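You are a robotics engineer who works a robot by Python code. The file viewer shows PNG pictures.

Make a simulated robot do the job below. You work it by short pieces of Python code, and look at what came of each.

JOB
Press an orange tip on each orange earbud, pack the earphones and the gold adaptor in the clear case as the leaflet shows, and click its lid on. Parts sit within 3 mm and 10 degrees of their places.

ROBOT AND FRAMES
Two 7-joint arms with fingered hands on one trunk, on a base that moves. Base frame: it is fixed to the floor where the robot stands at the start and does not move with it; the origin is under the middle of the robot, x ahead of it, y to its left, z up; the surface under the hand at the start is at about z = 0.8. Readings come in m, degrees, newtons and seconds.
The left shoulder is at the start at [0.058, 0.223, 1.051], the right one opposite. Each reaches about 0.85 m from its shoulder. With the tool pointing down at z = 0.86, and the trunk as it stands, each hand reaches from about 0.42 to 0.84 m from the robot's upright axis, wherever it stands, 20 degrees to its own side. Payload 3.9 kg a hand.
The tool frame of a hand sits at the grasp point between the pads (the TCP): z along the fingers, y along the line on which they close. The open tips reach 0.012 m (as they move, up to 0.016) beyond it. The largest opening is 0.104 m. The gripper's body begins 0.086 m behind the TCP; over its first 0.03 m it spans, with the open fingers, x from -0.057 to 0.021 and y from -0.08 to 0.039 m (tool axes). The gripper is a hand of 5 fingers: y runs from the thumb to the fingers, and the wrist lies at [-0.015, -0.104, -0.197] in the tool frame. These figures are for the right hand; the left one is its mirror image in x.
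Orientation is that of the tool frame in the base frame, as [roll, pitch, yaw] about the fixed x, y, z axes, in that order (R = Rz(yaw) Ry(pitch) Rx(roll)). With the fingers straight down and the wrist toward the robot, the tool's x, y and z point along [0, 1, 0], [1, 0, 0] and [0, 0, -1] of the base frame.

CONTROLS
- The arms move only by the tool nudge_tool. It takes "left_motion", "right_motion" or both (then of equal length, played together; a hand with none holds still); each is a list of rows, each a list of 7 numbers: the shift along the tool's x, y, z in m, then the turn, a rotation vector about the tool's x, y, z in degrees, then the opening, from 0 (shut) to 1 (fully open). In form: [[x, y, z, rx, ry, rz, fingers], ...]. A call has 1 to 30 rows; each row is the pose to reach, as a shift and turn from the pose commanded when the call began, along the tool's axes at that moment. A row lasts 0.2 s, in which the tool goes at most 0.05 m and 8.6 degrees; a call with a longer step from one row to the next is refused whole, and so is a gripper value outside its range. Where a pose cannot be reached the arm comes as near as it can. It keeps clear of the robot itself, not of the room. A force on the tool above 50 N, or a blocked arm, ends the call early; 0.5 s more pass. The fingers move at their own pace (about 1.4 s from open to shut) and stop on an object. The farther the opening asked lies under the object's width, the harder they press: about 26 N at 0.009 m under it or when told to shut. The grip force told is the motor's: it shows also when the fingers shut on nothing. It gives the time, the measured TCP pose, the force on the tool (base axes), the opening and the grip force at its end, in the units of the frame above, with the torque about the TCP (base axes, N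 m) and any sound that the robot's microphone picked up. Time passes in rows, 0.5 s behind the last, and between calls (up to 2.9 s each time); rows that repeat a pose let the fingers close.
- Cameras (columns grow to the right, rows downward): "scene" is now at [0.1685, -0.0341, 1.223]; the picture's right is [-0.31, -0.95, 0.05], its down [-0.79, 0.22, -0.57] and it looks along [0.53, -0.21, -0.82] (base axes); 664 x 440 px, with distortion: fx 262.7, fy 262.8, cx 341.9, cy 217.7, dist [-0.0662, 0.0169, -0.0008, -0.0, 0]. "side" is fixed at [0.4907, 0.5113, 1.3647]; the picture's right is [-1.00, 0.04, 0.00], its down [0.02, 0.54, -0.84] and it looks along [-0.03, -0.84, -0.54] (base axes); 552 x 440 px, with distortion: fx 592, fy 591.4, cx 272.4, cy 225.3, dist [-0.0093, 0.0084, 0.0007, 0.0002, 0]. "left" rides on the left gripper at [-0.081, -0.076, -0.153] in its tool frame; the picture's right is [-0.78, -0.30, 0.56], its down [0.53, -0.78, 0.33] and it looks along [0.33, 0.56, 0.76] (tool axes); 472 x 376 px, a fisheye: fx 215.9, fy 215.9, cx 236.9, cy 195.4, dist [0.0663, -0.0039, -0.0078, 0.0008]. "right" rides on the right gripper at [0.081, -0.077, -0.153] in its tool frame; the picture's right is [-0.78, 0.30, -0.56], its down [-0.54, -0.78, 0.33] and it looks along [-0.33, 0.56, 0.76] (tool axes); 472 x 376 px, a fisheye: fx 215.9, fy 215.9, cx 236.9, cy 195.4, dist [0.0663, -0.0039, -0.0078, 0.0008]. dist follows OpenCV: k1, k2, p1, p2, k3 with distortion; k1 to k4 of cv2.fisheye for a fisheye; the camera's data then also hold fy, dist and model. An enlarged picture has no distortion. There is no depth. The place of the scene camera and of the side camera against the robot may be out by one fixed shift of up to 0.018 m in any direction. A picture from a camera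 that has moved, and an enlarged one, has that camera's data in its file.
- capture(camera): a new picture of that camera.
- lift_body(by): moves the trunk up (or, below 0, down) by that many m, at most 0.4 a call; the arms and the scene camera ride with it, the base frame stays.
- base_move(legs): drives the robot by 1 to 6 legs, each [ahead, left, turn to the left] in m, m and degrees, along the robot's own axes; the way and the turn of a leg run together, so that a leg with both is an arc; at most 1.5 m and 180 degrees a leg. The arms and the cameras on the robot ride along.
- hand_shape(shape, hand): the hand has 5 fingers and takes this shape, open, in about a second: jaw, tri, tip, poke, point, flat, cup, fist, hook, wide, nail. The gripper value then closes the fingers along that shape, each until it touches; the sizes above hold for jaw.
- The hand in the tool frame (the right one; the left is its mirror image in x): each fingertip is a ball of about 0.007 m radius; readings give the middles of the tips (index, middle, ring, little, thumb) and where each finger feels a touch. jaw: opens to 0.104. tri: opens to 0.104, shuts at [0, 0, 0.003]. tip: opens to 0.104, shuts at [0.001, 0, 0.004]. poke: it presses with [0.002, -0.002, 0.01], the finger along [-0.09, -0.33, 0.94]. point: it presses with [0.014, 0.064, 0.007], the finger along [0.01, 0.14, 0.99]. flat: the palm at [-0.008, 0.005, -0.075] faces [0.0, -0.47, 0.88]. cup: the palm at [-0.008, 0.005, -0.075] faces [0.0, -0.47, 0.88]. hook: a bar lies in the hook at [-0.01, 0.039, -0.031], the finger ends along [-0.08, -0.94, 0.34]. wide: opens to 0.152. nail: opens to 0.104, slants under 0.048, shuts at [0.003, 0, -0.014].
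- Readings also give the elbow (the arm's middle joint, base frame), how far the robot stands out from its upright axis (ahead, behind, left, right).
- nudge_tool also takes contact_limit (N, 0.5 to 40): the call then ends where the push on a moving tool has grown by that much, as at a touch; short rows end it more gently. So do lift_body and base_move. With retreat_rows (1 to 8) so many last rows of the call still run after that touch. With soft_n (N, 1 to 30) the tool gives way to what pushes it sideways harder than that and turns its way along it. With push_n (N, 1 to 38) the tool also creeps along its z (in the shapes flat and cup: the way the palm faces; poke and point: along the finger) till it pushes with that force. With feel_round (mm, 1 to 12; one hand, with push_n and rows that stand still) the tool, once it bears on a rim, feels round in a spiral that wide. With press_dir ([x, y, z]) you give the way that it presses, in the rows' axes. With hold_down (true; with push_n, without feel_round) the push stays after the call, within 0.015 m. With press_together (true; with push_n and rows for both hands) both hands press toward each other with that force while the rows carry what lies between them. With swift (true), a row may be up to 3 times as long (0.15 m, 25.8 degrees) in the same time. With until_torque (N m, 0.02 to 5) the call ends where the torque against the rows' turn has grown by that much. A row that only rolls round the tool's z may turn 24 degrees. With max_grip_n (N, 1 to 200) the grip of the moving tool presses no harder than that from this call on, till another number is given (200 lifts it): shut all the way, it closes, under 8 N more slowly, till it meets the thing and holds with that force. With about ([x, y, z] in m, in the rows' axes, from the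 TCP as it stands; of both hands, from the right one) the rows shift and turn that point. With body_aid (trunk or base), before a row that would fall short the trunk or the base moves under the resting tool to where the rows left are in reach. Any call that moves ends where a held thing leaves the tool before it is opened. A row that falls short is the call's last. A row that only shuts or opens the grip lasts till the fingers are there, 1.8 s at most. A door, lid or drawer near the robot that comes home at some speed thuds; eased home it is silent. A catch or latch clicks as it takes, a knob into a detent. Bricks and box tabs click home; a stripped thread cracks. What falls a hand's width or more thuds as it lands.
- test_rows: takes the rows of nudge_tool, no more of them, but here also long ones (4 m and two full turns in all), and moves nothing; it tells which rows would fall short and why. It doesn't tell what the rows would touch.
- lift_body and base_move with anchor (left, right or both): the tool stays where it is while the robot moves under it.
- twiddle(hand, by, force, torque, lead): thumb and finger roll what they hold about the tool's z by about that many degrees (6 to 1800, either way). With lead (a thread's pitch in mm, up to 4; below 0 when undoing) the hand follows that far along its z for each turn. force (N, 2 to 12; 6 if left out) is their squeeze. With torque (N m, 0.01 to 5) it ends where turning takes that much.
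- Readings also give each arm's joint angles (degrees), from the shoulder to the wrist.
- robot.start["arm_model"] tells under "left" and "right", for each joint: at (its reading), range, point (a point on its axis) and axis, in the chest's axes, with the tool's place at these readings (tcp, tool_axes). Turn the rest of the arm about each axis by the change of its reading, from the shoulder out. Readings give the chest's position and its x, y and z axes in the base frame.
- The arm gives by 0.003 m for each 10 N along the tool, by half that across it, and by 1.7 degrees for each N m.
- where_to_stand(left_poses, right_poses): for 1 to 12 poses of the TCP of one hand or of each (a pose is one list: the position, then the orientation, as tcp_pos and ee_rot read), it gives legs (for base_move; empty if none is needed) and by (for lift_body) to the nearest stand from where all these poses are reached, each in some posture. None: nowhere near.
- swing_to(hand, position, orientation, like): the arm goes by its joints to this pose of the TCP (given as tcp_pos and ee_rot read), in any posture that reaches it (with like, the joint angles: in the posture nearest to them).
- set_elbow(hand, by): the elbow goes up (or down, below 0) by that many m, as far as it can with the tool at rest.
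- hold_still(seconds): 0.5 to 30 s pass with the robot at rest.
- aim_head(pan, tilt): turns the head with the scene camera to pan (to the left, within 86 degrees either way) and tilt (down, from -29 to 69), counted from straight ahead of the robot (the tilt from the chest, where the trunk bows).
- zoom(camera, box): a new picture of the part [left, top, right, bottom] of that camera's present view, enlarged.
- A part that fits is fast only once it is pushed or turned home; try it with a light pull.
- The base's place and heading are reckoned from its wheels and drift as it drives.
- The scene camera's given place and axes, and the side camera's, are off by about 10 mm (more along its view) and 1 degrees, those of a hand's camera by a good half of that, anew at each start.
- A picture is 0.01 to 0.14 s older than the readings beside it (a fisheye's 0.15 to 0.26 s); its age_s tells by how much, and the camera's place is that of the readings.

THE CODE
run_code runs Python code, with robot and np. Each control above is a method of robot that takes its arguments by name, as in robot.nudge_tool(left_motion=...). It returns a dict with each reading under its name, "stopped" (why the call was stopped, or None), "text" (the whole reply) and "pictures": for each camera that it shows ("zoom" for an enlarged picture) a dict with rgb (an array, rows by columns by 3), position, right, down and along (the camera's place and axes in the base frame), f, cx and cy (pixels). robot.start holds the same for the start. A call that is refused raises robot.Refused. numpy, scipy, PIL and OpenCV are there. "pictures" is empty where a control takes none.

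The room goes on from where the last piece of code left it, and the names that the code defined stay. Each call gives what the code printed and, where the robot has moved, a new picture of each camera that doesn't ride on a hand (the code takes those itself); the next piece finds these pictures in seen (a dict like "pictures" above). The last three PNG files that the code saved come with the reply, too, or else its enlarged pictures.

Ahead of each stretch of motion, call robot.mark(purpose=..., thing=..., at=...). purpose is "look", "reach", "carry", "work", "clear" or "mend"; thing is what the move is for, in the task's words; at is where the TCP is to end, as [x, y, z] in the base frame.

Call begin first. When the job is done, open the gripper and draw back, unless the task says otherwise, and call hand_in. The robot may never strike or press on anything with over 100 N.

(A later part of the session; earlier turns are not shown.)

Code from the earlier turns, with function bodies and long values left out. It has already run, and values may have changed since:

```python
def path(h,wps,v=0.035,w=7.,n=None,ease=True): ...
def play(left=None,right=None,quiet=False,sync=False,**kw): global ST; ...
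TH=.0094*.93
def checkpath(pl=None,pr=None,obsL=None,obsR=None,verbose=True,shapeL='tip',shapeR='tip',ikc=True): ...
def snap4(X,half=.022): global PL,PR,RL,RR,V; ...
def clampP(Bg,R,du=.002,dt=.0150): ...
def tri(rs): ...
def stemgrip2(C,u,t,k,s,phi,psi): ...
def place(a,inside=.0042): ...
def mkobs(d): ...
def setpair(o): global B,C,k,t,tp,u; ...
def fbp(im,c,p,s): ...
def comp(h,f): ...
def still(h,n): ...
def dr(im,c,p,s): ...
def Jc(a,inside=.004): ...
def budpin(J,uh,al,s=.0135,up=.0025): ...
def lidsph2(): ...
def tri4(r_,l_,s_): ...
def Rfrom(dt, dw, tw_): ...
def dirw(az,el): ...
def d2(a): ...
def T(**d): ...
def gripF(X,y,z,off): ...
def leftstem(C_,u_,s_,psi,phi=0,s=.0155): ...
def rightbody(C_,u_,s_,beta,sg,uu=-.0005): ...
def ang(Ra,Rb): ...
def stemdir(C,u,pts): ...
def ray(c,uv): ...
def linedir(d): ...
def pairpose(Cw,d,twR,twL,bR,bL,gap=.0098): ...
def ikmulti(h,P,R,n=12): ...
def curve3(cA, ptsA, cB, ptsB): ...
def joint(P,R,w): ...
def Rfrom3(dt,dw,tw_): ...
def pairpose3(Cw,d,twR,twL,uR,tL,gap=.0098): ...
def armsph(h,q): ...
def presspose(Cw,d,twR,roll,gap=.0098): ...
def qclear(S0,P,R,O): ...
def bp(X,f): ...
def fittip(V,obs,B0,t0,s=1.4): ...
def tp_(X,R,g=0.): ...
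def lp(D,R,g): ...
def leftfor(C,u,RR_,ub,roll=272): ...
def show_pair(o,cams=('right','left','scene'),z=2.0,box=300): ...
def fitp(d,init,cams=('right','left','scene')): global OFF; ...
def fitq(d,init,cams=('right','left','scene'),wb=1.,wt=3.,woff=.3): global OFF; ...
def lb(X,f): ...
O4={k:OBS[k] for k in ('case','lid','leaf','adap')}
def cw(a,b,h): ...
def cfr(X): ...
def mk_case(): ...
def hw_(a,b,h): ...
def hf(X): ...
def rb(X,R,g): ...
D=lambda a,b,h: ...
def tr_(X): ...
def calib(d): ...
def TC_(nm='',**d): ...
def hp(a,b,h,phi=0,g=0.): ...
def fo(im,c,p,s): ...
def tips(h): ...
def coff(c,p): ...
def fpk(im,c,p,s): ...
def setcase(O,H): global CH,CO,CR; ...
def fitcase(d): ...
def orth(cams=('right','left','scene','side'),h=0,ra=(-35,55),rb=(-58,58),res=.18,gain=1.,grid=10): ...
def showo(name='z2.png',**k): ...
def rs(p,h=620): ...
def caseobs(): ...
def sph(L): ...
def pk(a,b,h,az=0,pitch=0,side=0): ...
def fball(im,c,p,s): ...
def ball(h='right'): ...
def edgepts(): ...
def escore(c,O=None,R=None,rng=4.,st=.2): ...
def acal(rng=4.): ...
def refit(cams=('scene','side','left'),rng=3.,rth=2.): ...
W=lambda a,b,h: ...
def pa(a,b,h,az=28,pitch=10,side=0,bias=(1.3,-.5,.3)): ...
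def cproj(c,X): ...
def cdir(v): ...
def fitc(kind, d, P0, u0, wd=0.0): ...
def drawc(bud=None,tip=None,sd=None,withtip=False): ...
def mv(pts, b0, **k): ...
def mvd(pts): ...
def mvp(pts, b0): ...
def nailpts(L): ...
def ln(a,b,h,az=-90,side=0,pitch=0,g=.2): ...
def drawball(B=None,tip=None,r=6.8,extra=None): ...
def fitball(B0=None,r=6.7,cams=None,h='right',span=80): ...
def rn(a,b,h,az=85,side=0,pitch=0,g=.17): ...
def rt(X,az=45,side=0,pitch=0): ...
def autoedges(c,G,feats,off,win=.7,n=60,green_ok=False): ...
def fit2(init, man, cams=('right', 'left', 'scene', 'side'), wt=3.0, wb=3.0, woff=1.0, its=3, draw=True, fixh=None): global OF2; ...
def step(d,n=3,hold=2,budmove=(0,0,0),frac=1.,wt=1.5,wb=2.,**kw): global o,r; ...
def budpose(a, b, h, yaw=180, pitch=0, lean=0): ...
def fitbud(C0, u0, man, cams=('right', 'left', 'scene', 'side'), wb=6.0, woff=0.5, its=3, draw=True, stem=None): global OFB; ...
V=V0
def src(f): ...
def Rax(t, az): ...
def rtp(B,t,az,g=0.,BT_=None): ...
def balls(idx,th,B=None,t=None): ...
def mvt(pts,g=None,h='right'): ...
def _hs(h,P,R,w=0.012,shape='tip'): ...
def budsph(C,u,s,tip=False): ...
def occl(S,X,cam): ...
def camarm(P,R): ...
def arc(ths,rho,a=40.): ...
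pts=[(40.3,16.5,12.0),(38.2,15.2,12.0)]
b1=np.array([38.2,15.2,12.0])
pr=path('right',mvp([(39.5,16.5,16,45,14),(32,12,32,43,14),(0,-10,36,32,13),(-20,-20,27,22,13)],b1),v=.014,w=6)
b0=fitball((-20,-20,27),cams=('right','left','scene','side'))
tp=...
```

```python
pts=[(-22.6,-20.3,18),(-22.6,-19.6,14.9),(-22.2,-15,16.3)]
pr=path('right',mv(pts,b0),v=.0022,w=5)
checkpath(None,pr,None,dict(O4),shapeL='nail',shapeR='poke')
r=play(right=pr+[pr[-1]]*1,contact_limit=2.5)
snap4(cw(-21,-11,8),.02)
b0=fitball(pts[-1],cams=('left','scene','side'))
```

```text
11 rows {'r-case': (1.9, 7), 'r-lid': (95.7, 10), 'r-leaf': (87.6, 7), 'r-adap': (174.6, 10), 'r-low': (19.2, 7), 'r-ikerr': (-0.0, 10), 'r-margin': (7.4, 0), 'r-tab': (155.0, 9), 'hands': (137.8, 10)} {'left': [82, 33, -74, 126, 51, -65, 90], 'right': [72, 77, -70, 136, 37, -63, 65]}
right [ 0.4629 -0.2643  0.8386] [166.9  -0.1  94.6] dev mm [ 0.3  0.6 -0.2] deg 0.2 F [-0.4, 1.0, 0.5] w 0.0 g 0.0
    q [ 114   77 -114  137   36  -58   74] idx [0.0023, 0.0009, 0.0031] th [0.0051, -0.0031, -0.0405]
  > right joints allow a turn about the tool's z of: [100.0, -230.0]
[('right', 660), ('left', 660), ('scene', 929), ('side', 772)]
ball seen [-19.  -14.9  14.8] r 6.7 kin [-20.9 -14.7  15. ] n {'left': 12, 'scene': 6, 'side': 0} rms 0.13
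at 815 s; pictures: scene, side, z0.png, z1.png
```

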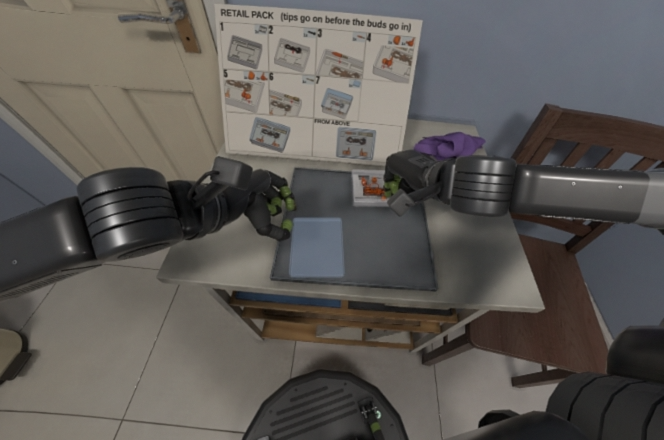

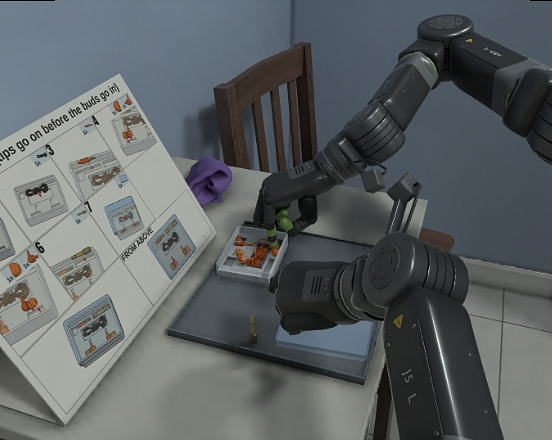

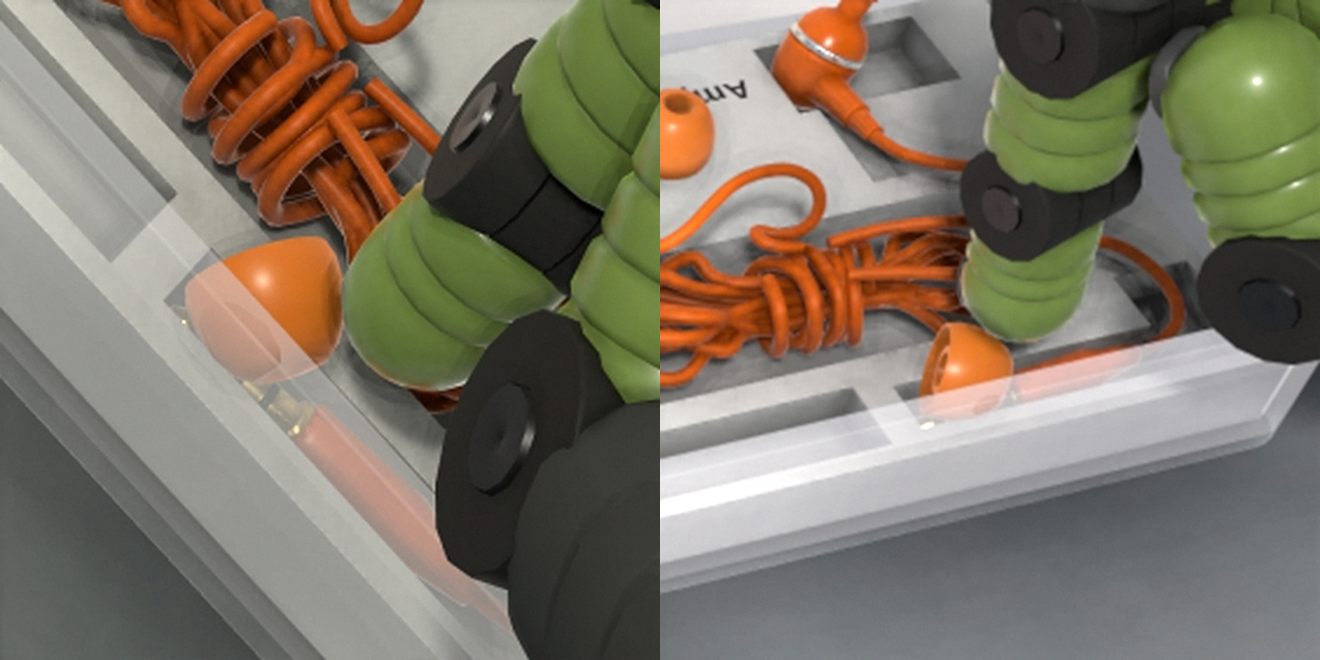

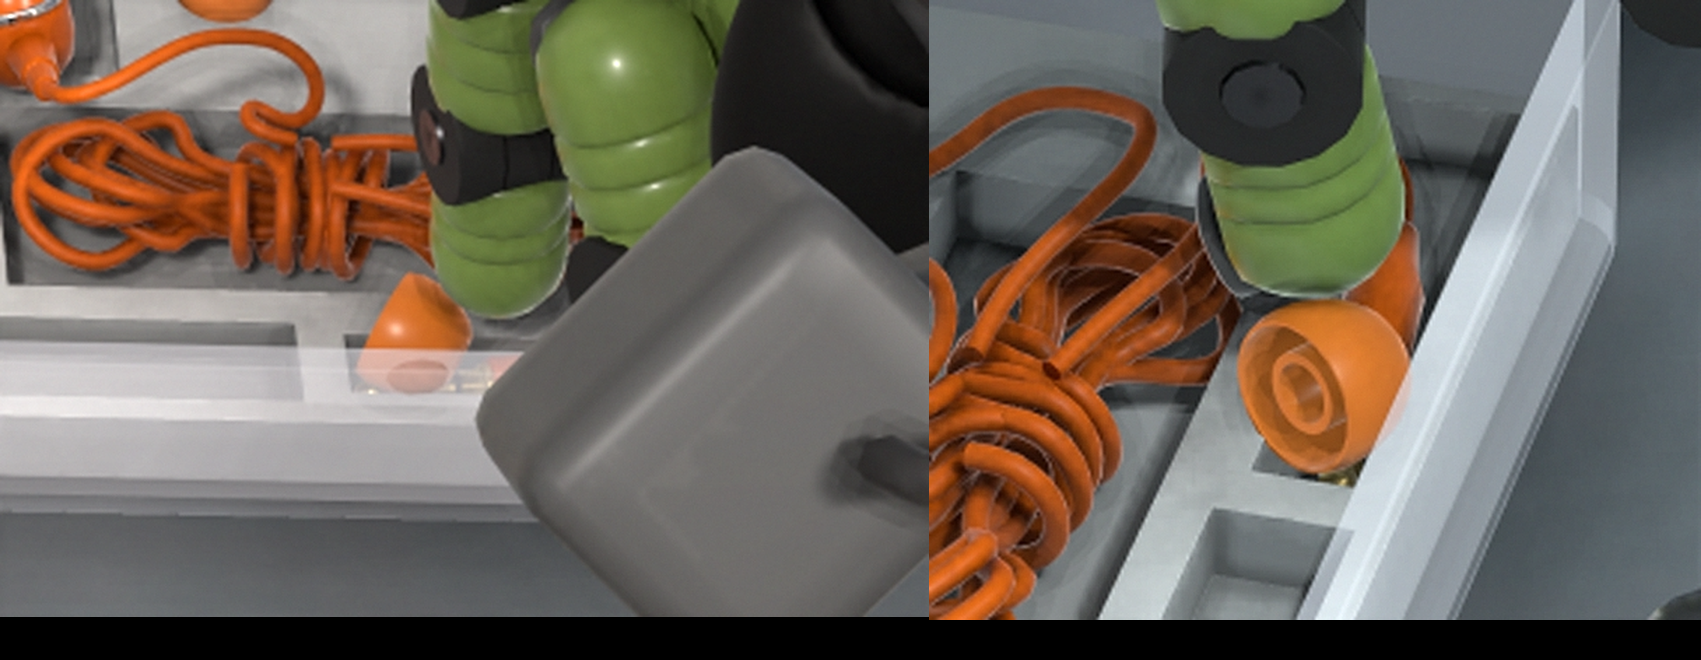

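```python
V0=V;snap4(cw(20,-10,0),.05);refit();V=V0
tp=fitc('tip',{'right':{'sil':[(325,238),(338,265),(341,310),(328,355),(295,375),(186,290),(192,325),(215,362),(280,238),(230,252)],'hole':[(255,368)]},
'left':{'sil':[(955,322),(985,333),(1008,355),(1014,378),(920,392),(928,358),(940,330)],'basering':[(950,335),(943,380)]},
'scene':{'hole':[(417,376)],'sil':[(412,274),(440,287),(465,312),(472,335),(357,362),(368,330),(388,295)]},
'side':{'basering':[(1238,365),(1250,333),(1283,320),(1318,345),(1344,400),(1345,450),(1318,472),(1275,450),(1247,405)],'sil':[(1320,301),(1368,311),(1398,343),(1409,385),(1390,432)]}},(-20.4,-6.8,5.1),(-.6,-.78,-.1))
print('centre',cfr(tp[0]+tp[1]*.0027),'hole',cfr(tp[0]+tp[1]*TH))
b0=cfr(TC_('ball',right=(432,298),left=(1023,279),scene=(497,251),side=(1308,207)));drawball(b0,tip=tp,r=6.7)
```

```text
[('right', 660), ('left', 660), ('scene', 929), ('side', 772)]
case moved [-0.03 -0.07 -0.09] score 207 CH -16.8
offsets right [-0.2 -1.4] (39) | left [0.  0.6] (62) | scene [-1.2  0.2] (59) | side [0.2 0. ] (77)
tip [-20.6  -4.9   4.8] [-0.545 -0.838 -0.037] rms 5.1
centre [-22.1  -7.2   4.7] hole [-25.4 -12.2   4.5]
ball [-18.5 -15.2  14.4] [-0.2 -0.1  0.2  0.8 -0.  -0.3 -0.5 -0.5]
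[('right', 660), ('left', 660), ('scene', 929), ('side', 772)]
at 815 s; pictures: z0.png, z1.png
```

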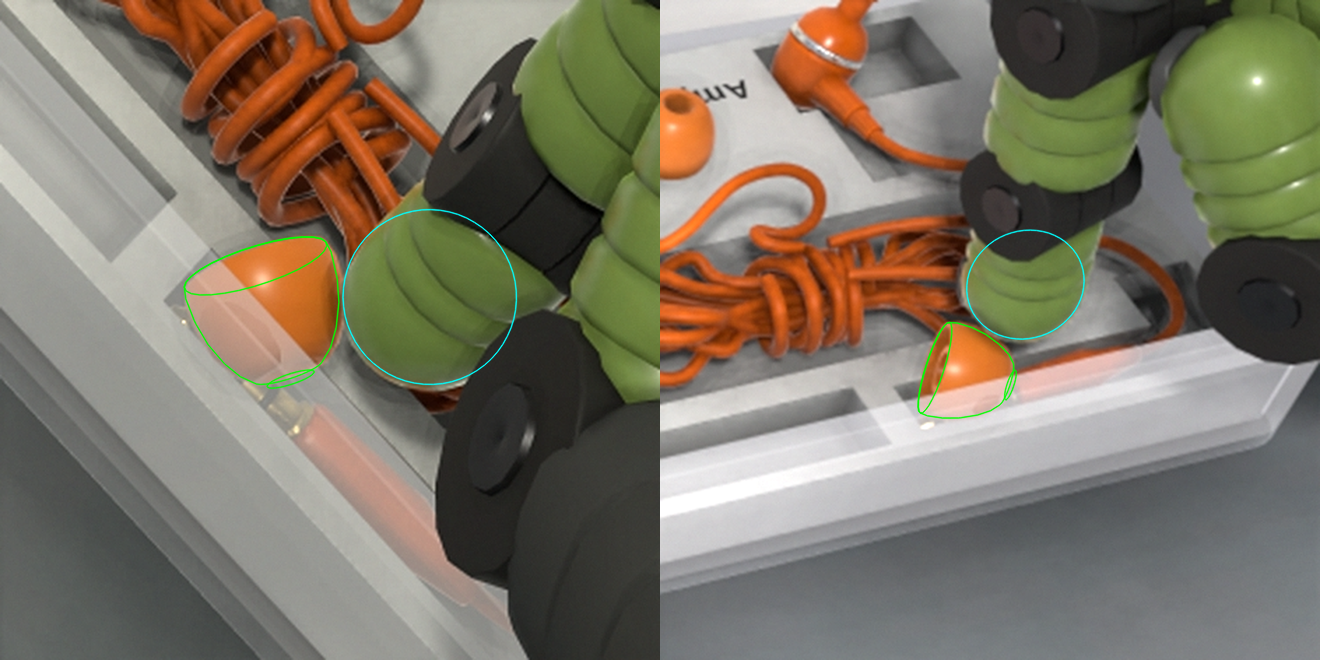

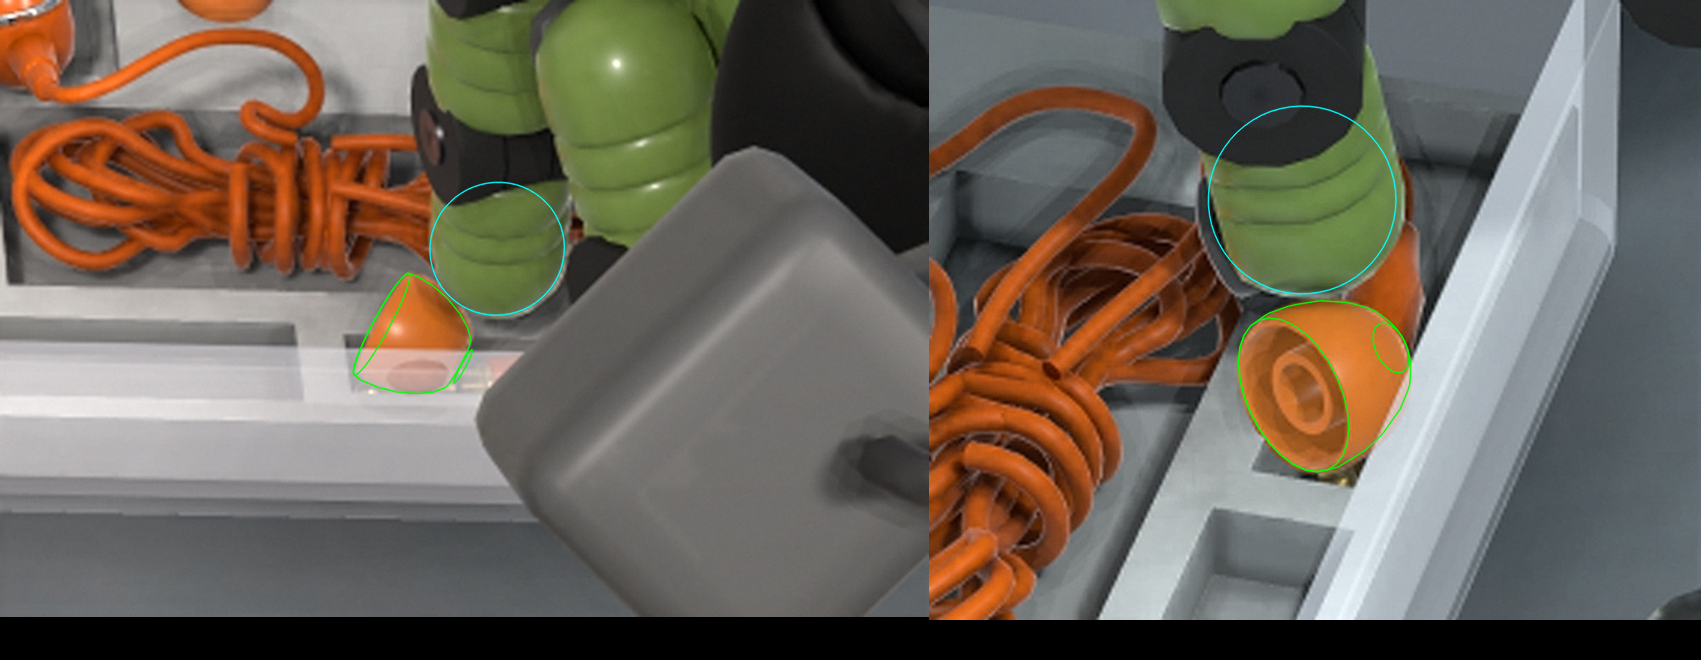

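```python
b0=np.array([-18.7,-15.1,14.5])
pts=[(-19.5,-14.5,18.5),(-22,-9,19.5),(-22.2,-8.8,18.3)]
pr=path('right',mv(pts,b0),v=.003,w=5)
r=play(right=pr+[pr[-1]]*2,contact_limit=2.5)
snap4(cw(-21,-7,10),.02)
b0=fitball(pts[-1],cams=('right','left','scene','side'));drawball(b0,tip=tp,r=6.7)
```

```text
right [ 0.4618 -0.2567  0.8417] [166.9  -0.1  94.6] dev mm [ 0.7  1.1 -0.9] deg 0.2 F [0.4, 0.1, 0.2] w 0.0 g 0.0
    q [ 114   76 -114  138   36  -59   76] idx [0.0023, 0.0009, 0.0031] th [0.0051, -0.0031, -0.0405]
  > left_mean force: [-0.03, 0.33, 0.17]
  > right_mean force: [0.53, 0.07, -0.45]
  > right joints allow a turn about the tool's z of: [100.0, -230.0]
[('right', 660), ('left', 660), ('scene', 929), ('side', 772)]
ball seen [-22.3  -9.2  19. ] r 6.6 kin [-24.3  -8.9  19.3] n {'right': 2, 'left': 12, 'scene': 8, 'side': 5} rms 0.24
[('right', 660), ('left', 660), ('scene', 929), ('side', 772)]
at 817 s; pictures: scene, side, z0.png, z1.png
```

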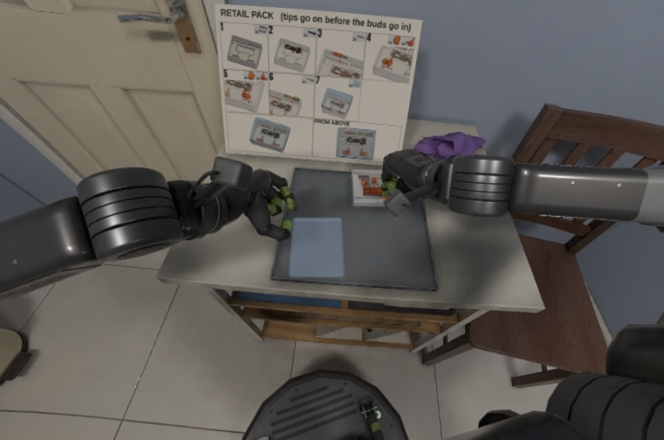

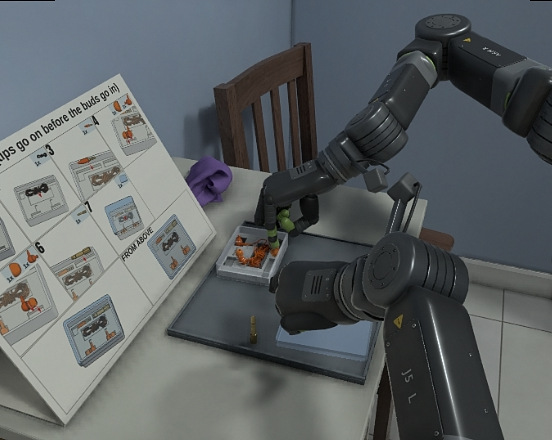

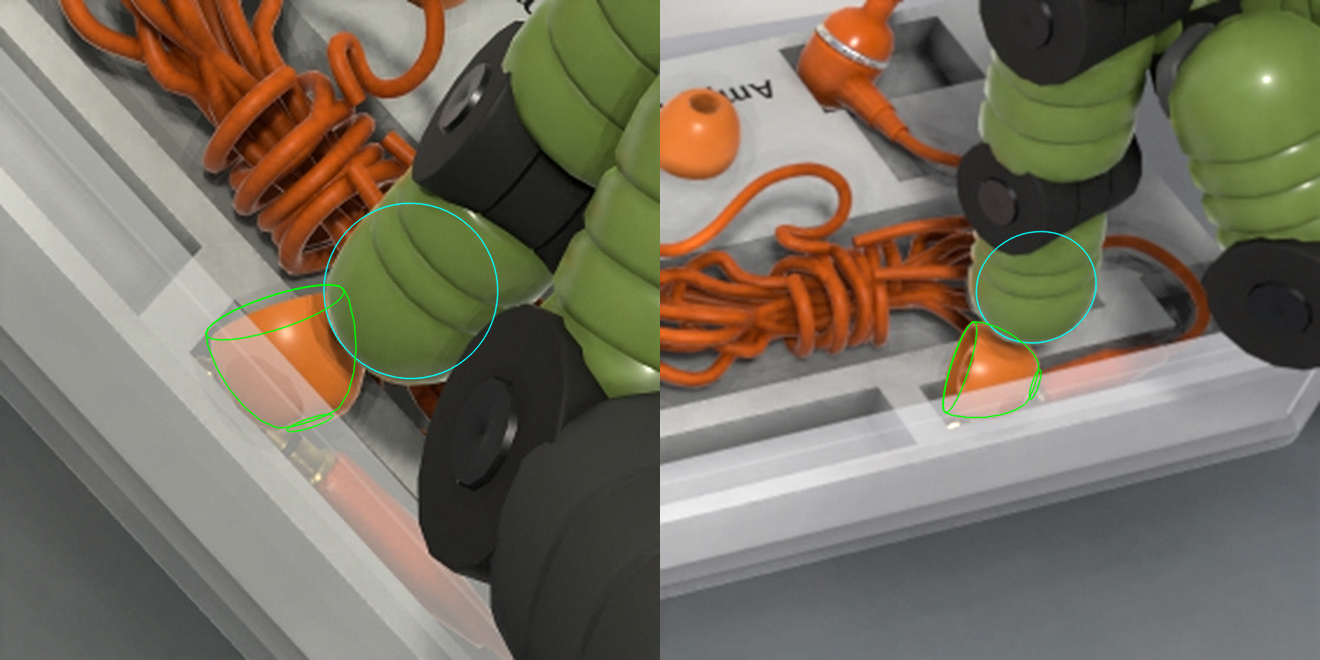

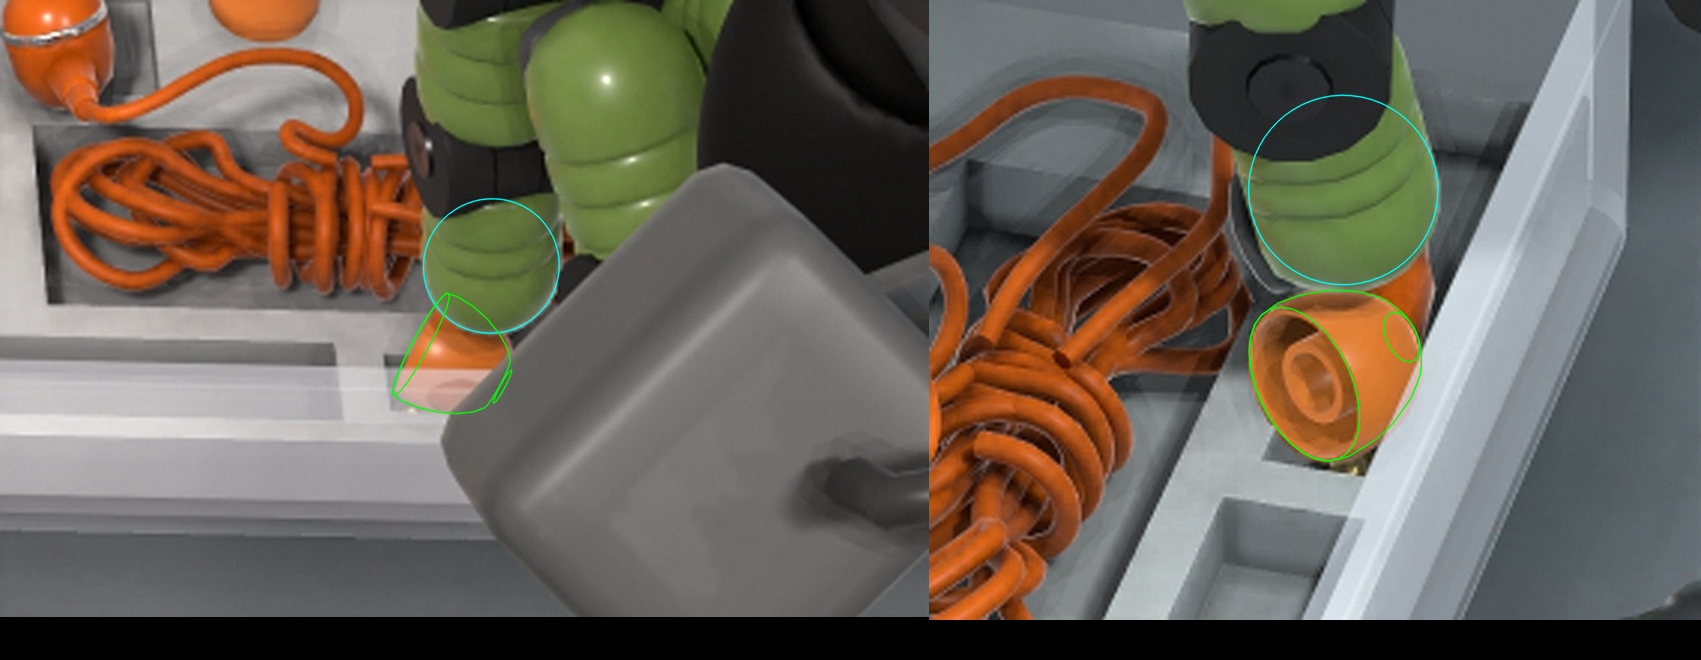

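```python
pts=[(-22.3,-8.5,17.2),(-22.2,-8.2,15.9),(-21.6,-5,16.0),(-21.0,-1.5,16.1)]
pr=path('right',mv(pts,b0),v=.0014,w=5)
r=play(right=pr+[pr[-1]]*1,contact_limit=3)
snap4(cw(-21,-4,8),.02)
b0=fitball(pts[-1],cams=('right','left','scene','side'))
```

```text
right [ 0.4633 -0.2498  0.8382] [166.9  -0.1  94.5] dev mm [-1.3  1.  -1.5] deg 0.1 F [-0.4, -0.4, 0.2] w 0.0 g 0.0
    q [ 113   74 -114  138   35  -60   77] idx [0.0022, -0.0003, 0.0028] th [0.0051, -0.0031, -0.0405]
  > right_touch: [[0.0012, -0.0026, 0.0075], -, -, -, -]
  > right joints allow a turn about the tool's z of: [100.0, -230.0]
[('right', 660), ('left', 660), ('scene', 929), ('side', 772)]
ball seen [-26.4   0.1  20.8] r 6.7 kin [-22.1   0.3  18.1] n {'right': 5, 'left': 7, 'scene': 9, 'side': 8} rms 1.07
at 820 s; pictures: scene, side, z0.png, z1.png
```

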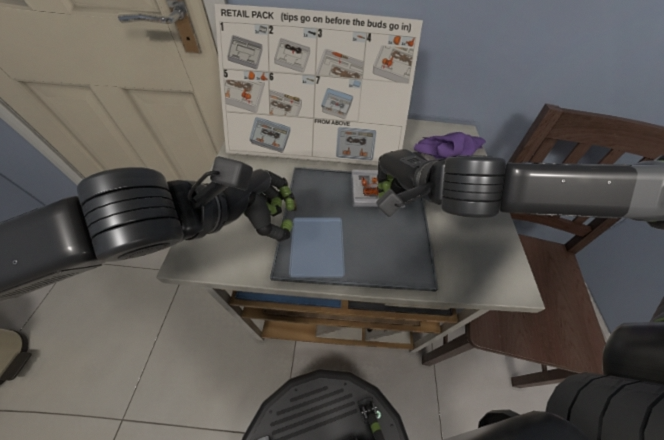

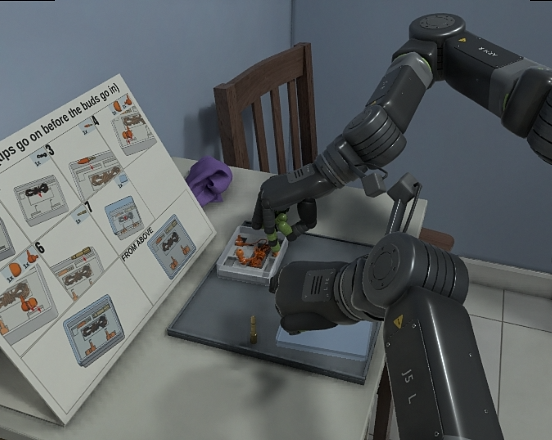

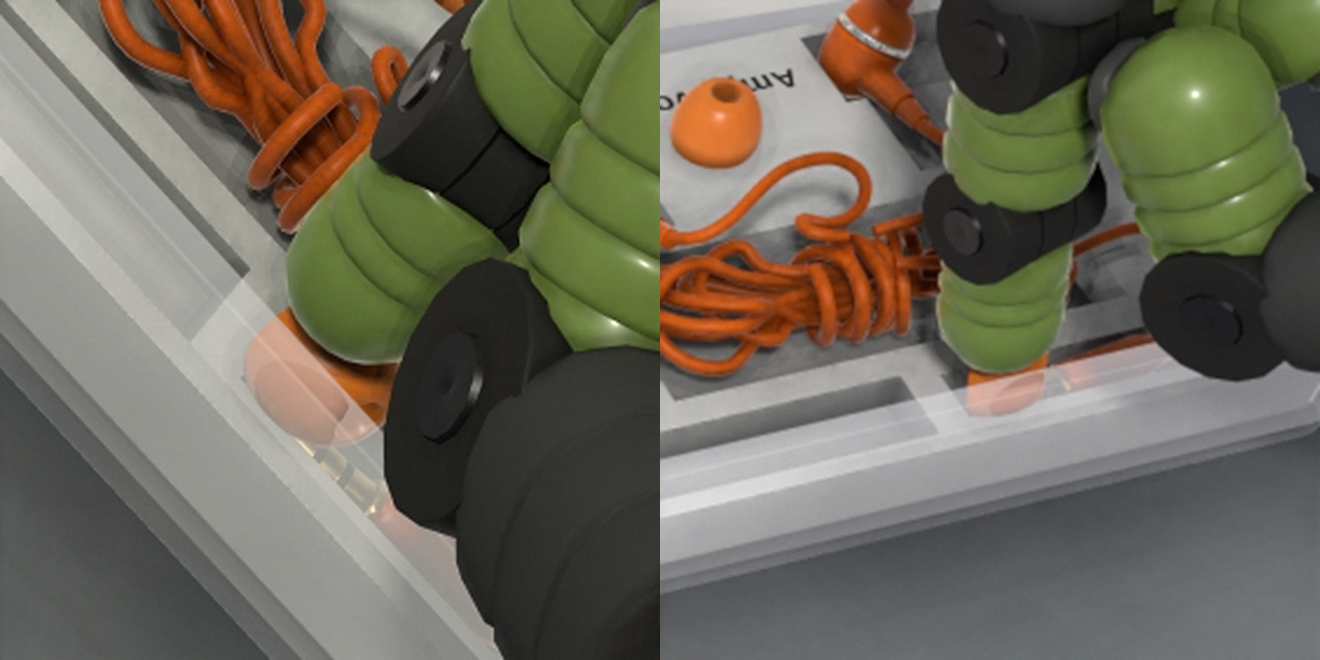

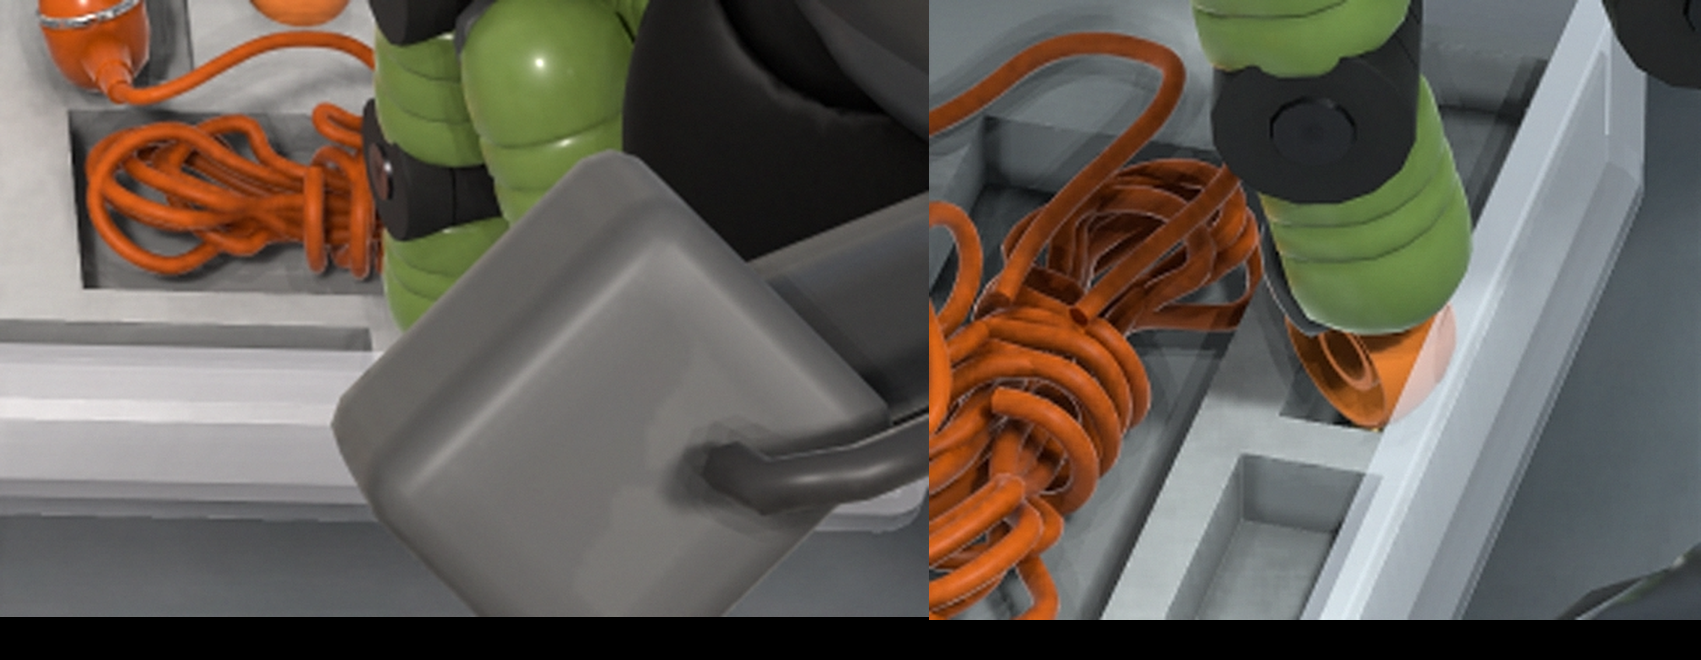

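```python
tp=fitc('tip',{'right':{'sil':[(288,310),(258,340),(245,375),(262,415),(300,440),(345,445),(380,425)]},
'left':{'sil':[(968,385),(970,410),(1000,415),(1030,402),(1047,375),(1048,355)]},
'side':{'basering':[(1288,325),(1305,365),(1335,405),(1365,427),(1385,418),(1383,385),(1365,345)],'sil':[(1455,335),(1445,380),(1415,410),(1450,310)]}},(-21,-3,4),(-.6,-.6,.5))
print('centre',cfr(tp[0]+tp[1]*.0027),'hole',cfr(tp[0]+tp[1]*TH))
b0=cfr(TC_('ball',right=(375,275),left=(1000,316),side=(1374,243)));drawball(b0,tip=tp,r=6.7)
```

```text
tip [-22.4  -3.6   4.7] [-0.589 -0.782  0.204] rms 4.32
centre [-24.   -5.7   5.2] hole [-27.5 -10.5   6.4]
ball [-24.8  -1.9  16.5] [-1.4 -0.1  1.  -0.2 -0.9 -0.4]
[('right', 660), ('left', 660), ('scene', 929), ('side', 772)]
at 820 s; pictures: z0.png, z1.png
```

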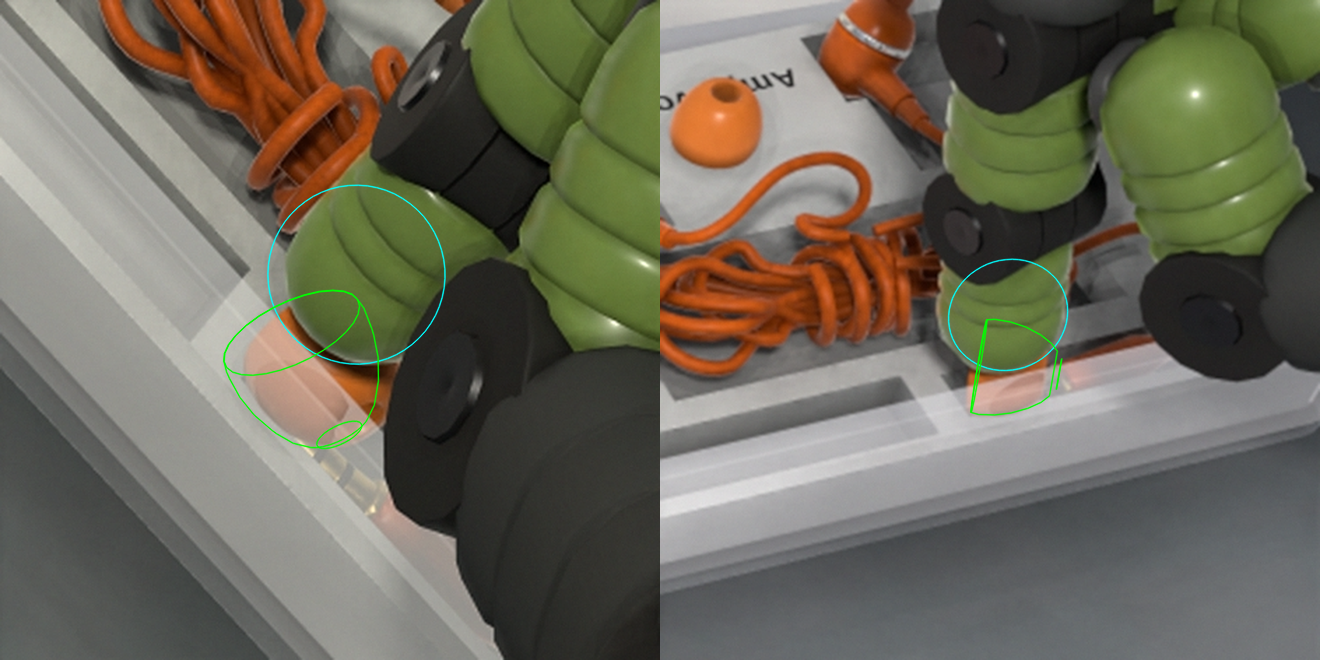

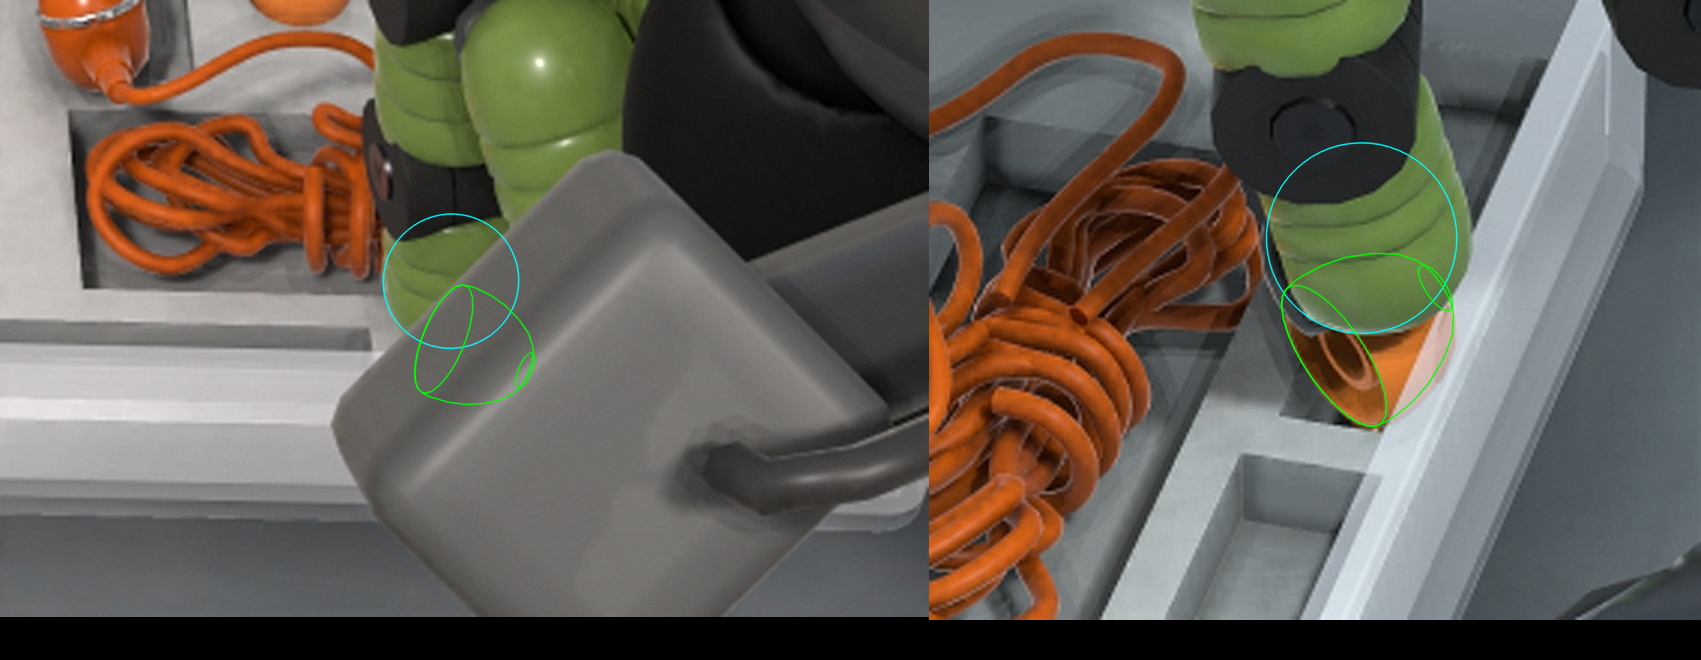

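```python
pr=path('right',mvd([(1.2,2.4,-.8),(2.6,5.0,-2.1)]),v=.0014,w=5)
r=play(right=pr+[pr[-1]]*1,contact_limit=3)
snap4(cw(-21,-1,8),.02)
```

```text
right [ 0.4685 -0.2466  0.8359] [166.9  -0.1  94.6] dev mm [-0.   0.2 -1.7] deg 0.2 F [1.4, 0.2, 1.4] w 0.0 g 0.0
    q [ 112   72 -113  137   34  -60   78] idx [0.0036, -0.0028, 0.0011] th [0.0051, -0.0031, -0.0405]
  > right_touch: [[-0.0023, -0.0026, 0.0082], -, -, -, -]
  > right joints allow a turn about the tool's z of: [100.0, -230.0]
[('right', 660), ('left', 660), ('scene', 929), ('side', 772)]
at 822 s; pictures: scene, side, z0.png, z1.png
```

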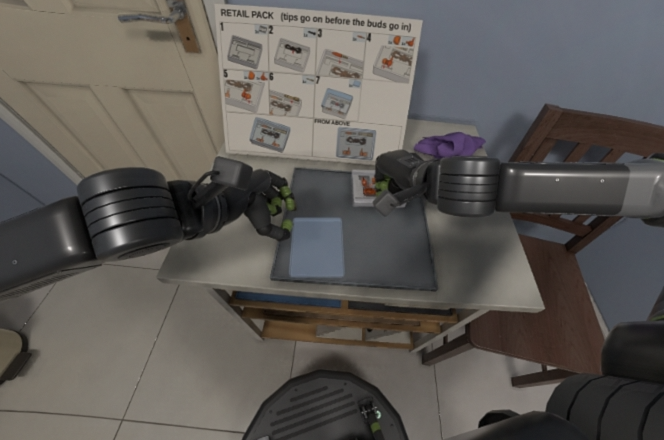

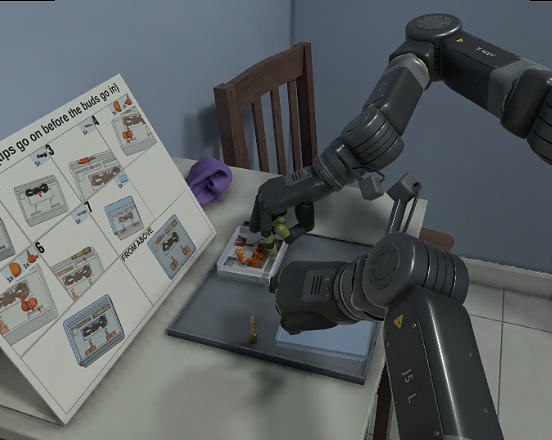

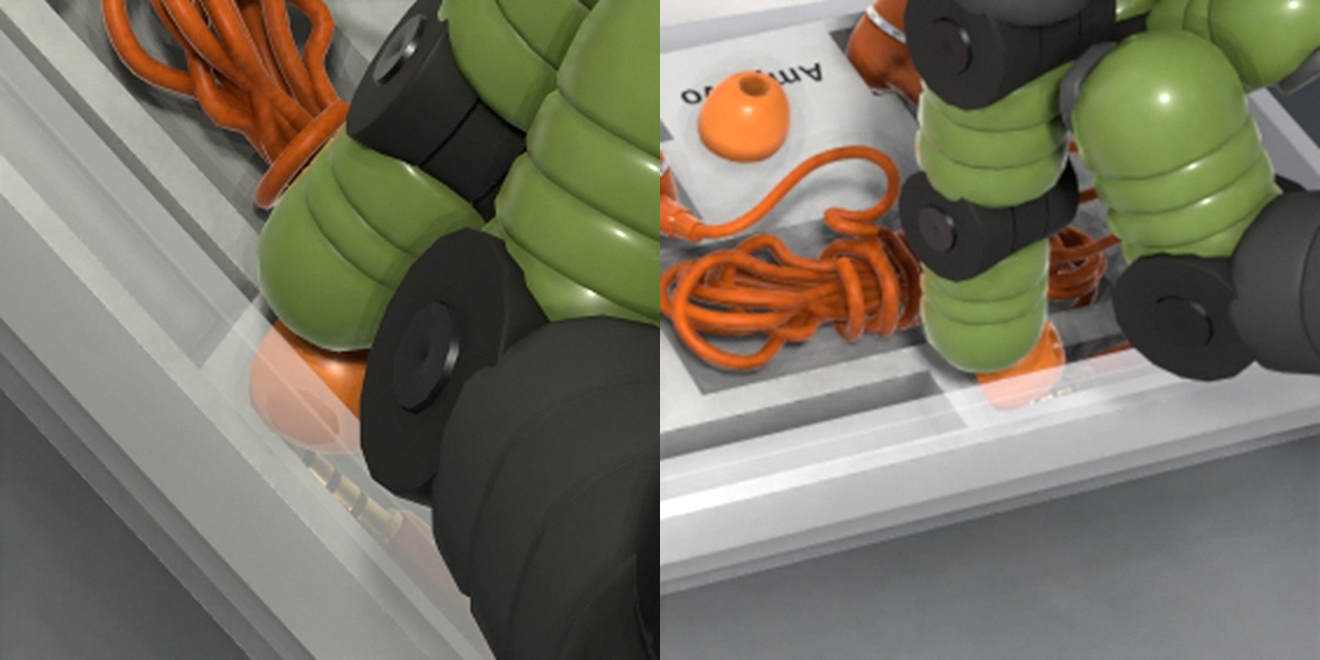

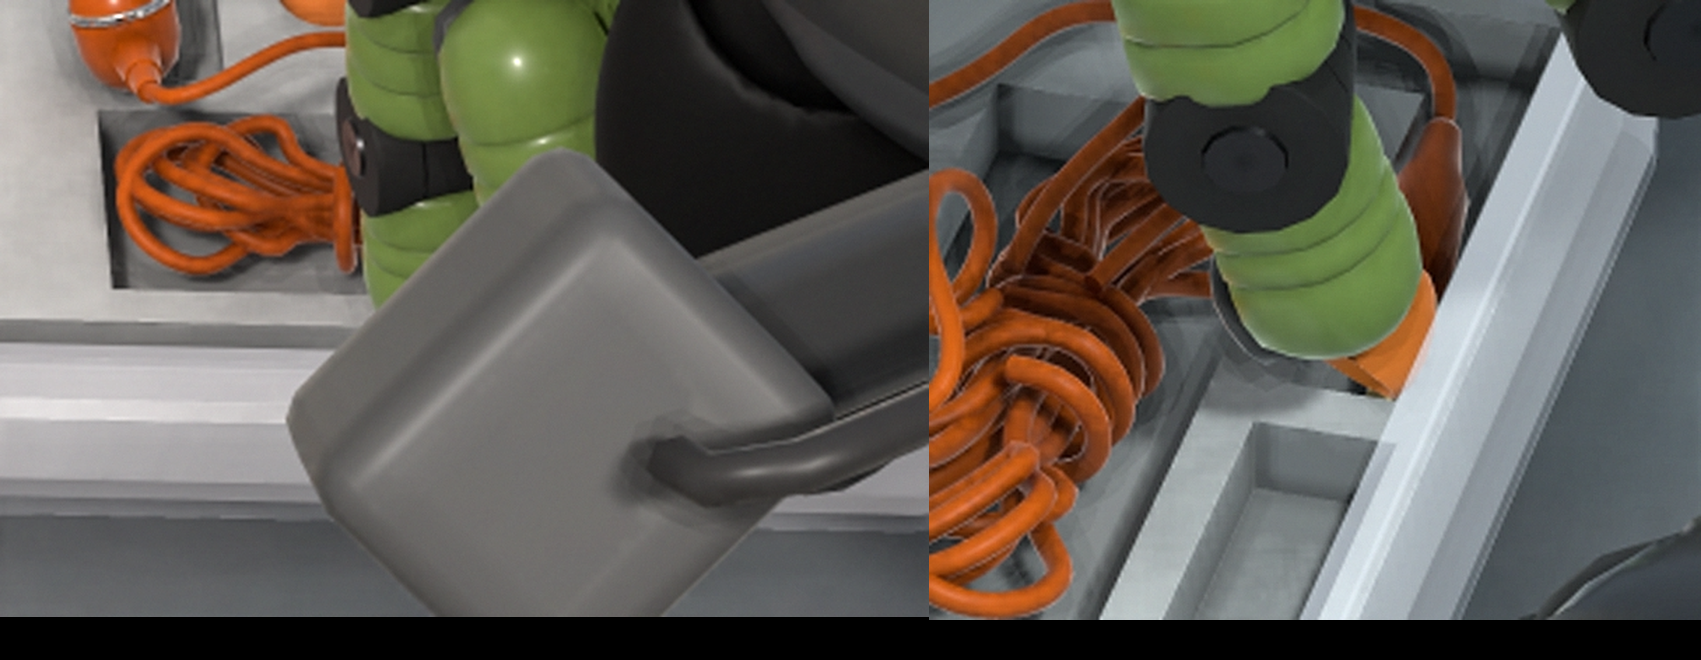

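```python
V0=V;snap4(cw(5,0,0),.05);refit();V=V0
tp=fitc('tip',{'right':{'sil':[(277,320),(256,350),(250,385),(262,415),(295,443),(335,452),(358,445)]},
'left':{'sil':[(980,385),(992,404),(1020,406),(1050,390),(1064,362),(1058,332),(1050,323)]},
'side':{'basering':[(1328,362),(1355,384),(1385,398),(1390,392),(1355,355)],'sil':[(1425,275),(1437,305),(1425,360)]}},(-21,-3,3),(-.5,-.5,.7))
print('centre',cfr(tp[0]+tp[1]*.0027),'hole',cfr(tp[0]+tp[1]*TH))
b0=cfr(TC_('ball',right=(346,262),left=(985,315),side=(1325,268)));drawball(b0,tip=tp,r=6.7)
```

```text
[('right', 660), ('left', 660), ('scene', 929), ('side', 772)]
case moved [-0.84  0.04  0.08] score 175 CH -16.7
offsets right [ 0.6 -1. ] (39) | left [0.  0.8] (50) | scene [-1.2 -0.2] (45) | side [-0.2  0. ] (75)
tip [-20.6  -3.3   2.6] [-0.469 -0.494  0.732] rms 2.06
centre [-21.8  -4.6   4.6] hole [-24.7  -7.6   9. ]
ball [-21.8   2.4  14.1] [-0.  -0.1  0.   0.4 -0.3 -0.4]
[('right', 660), ('left', 660), ('scene', 929), ('side', 772)]
at 822 s; pictures: z0.png, z1.png
```

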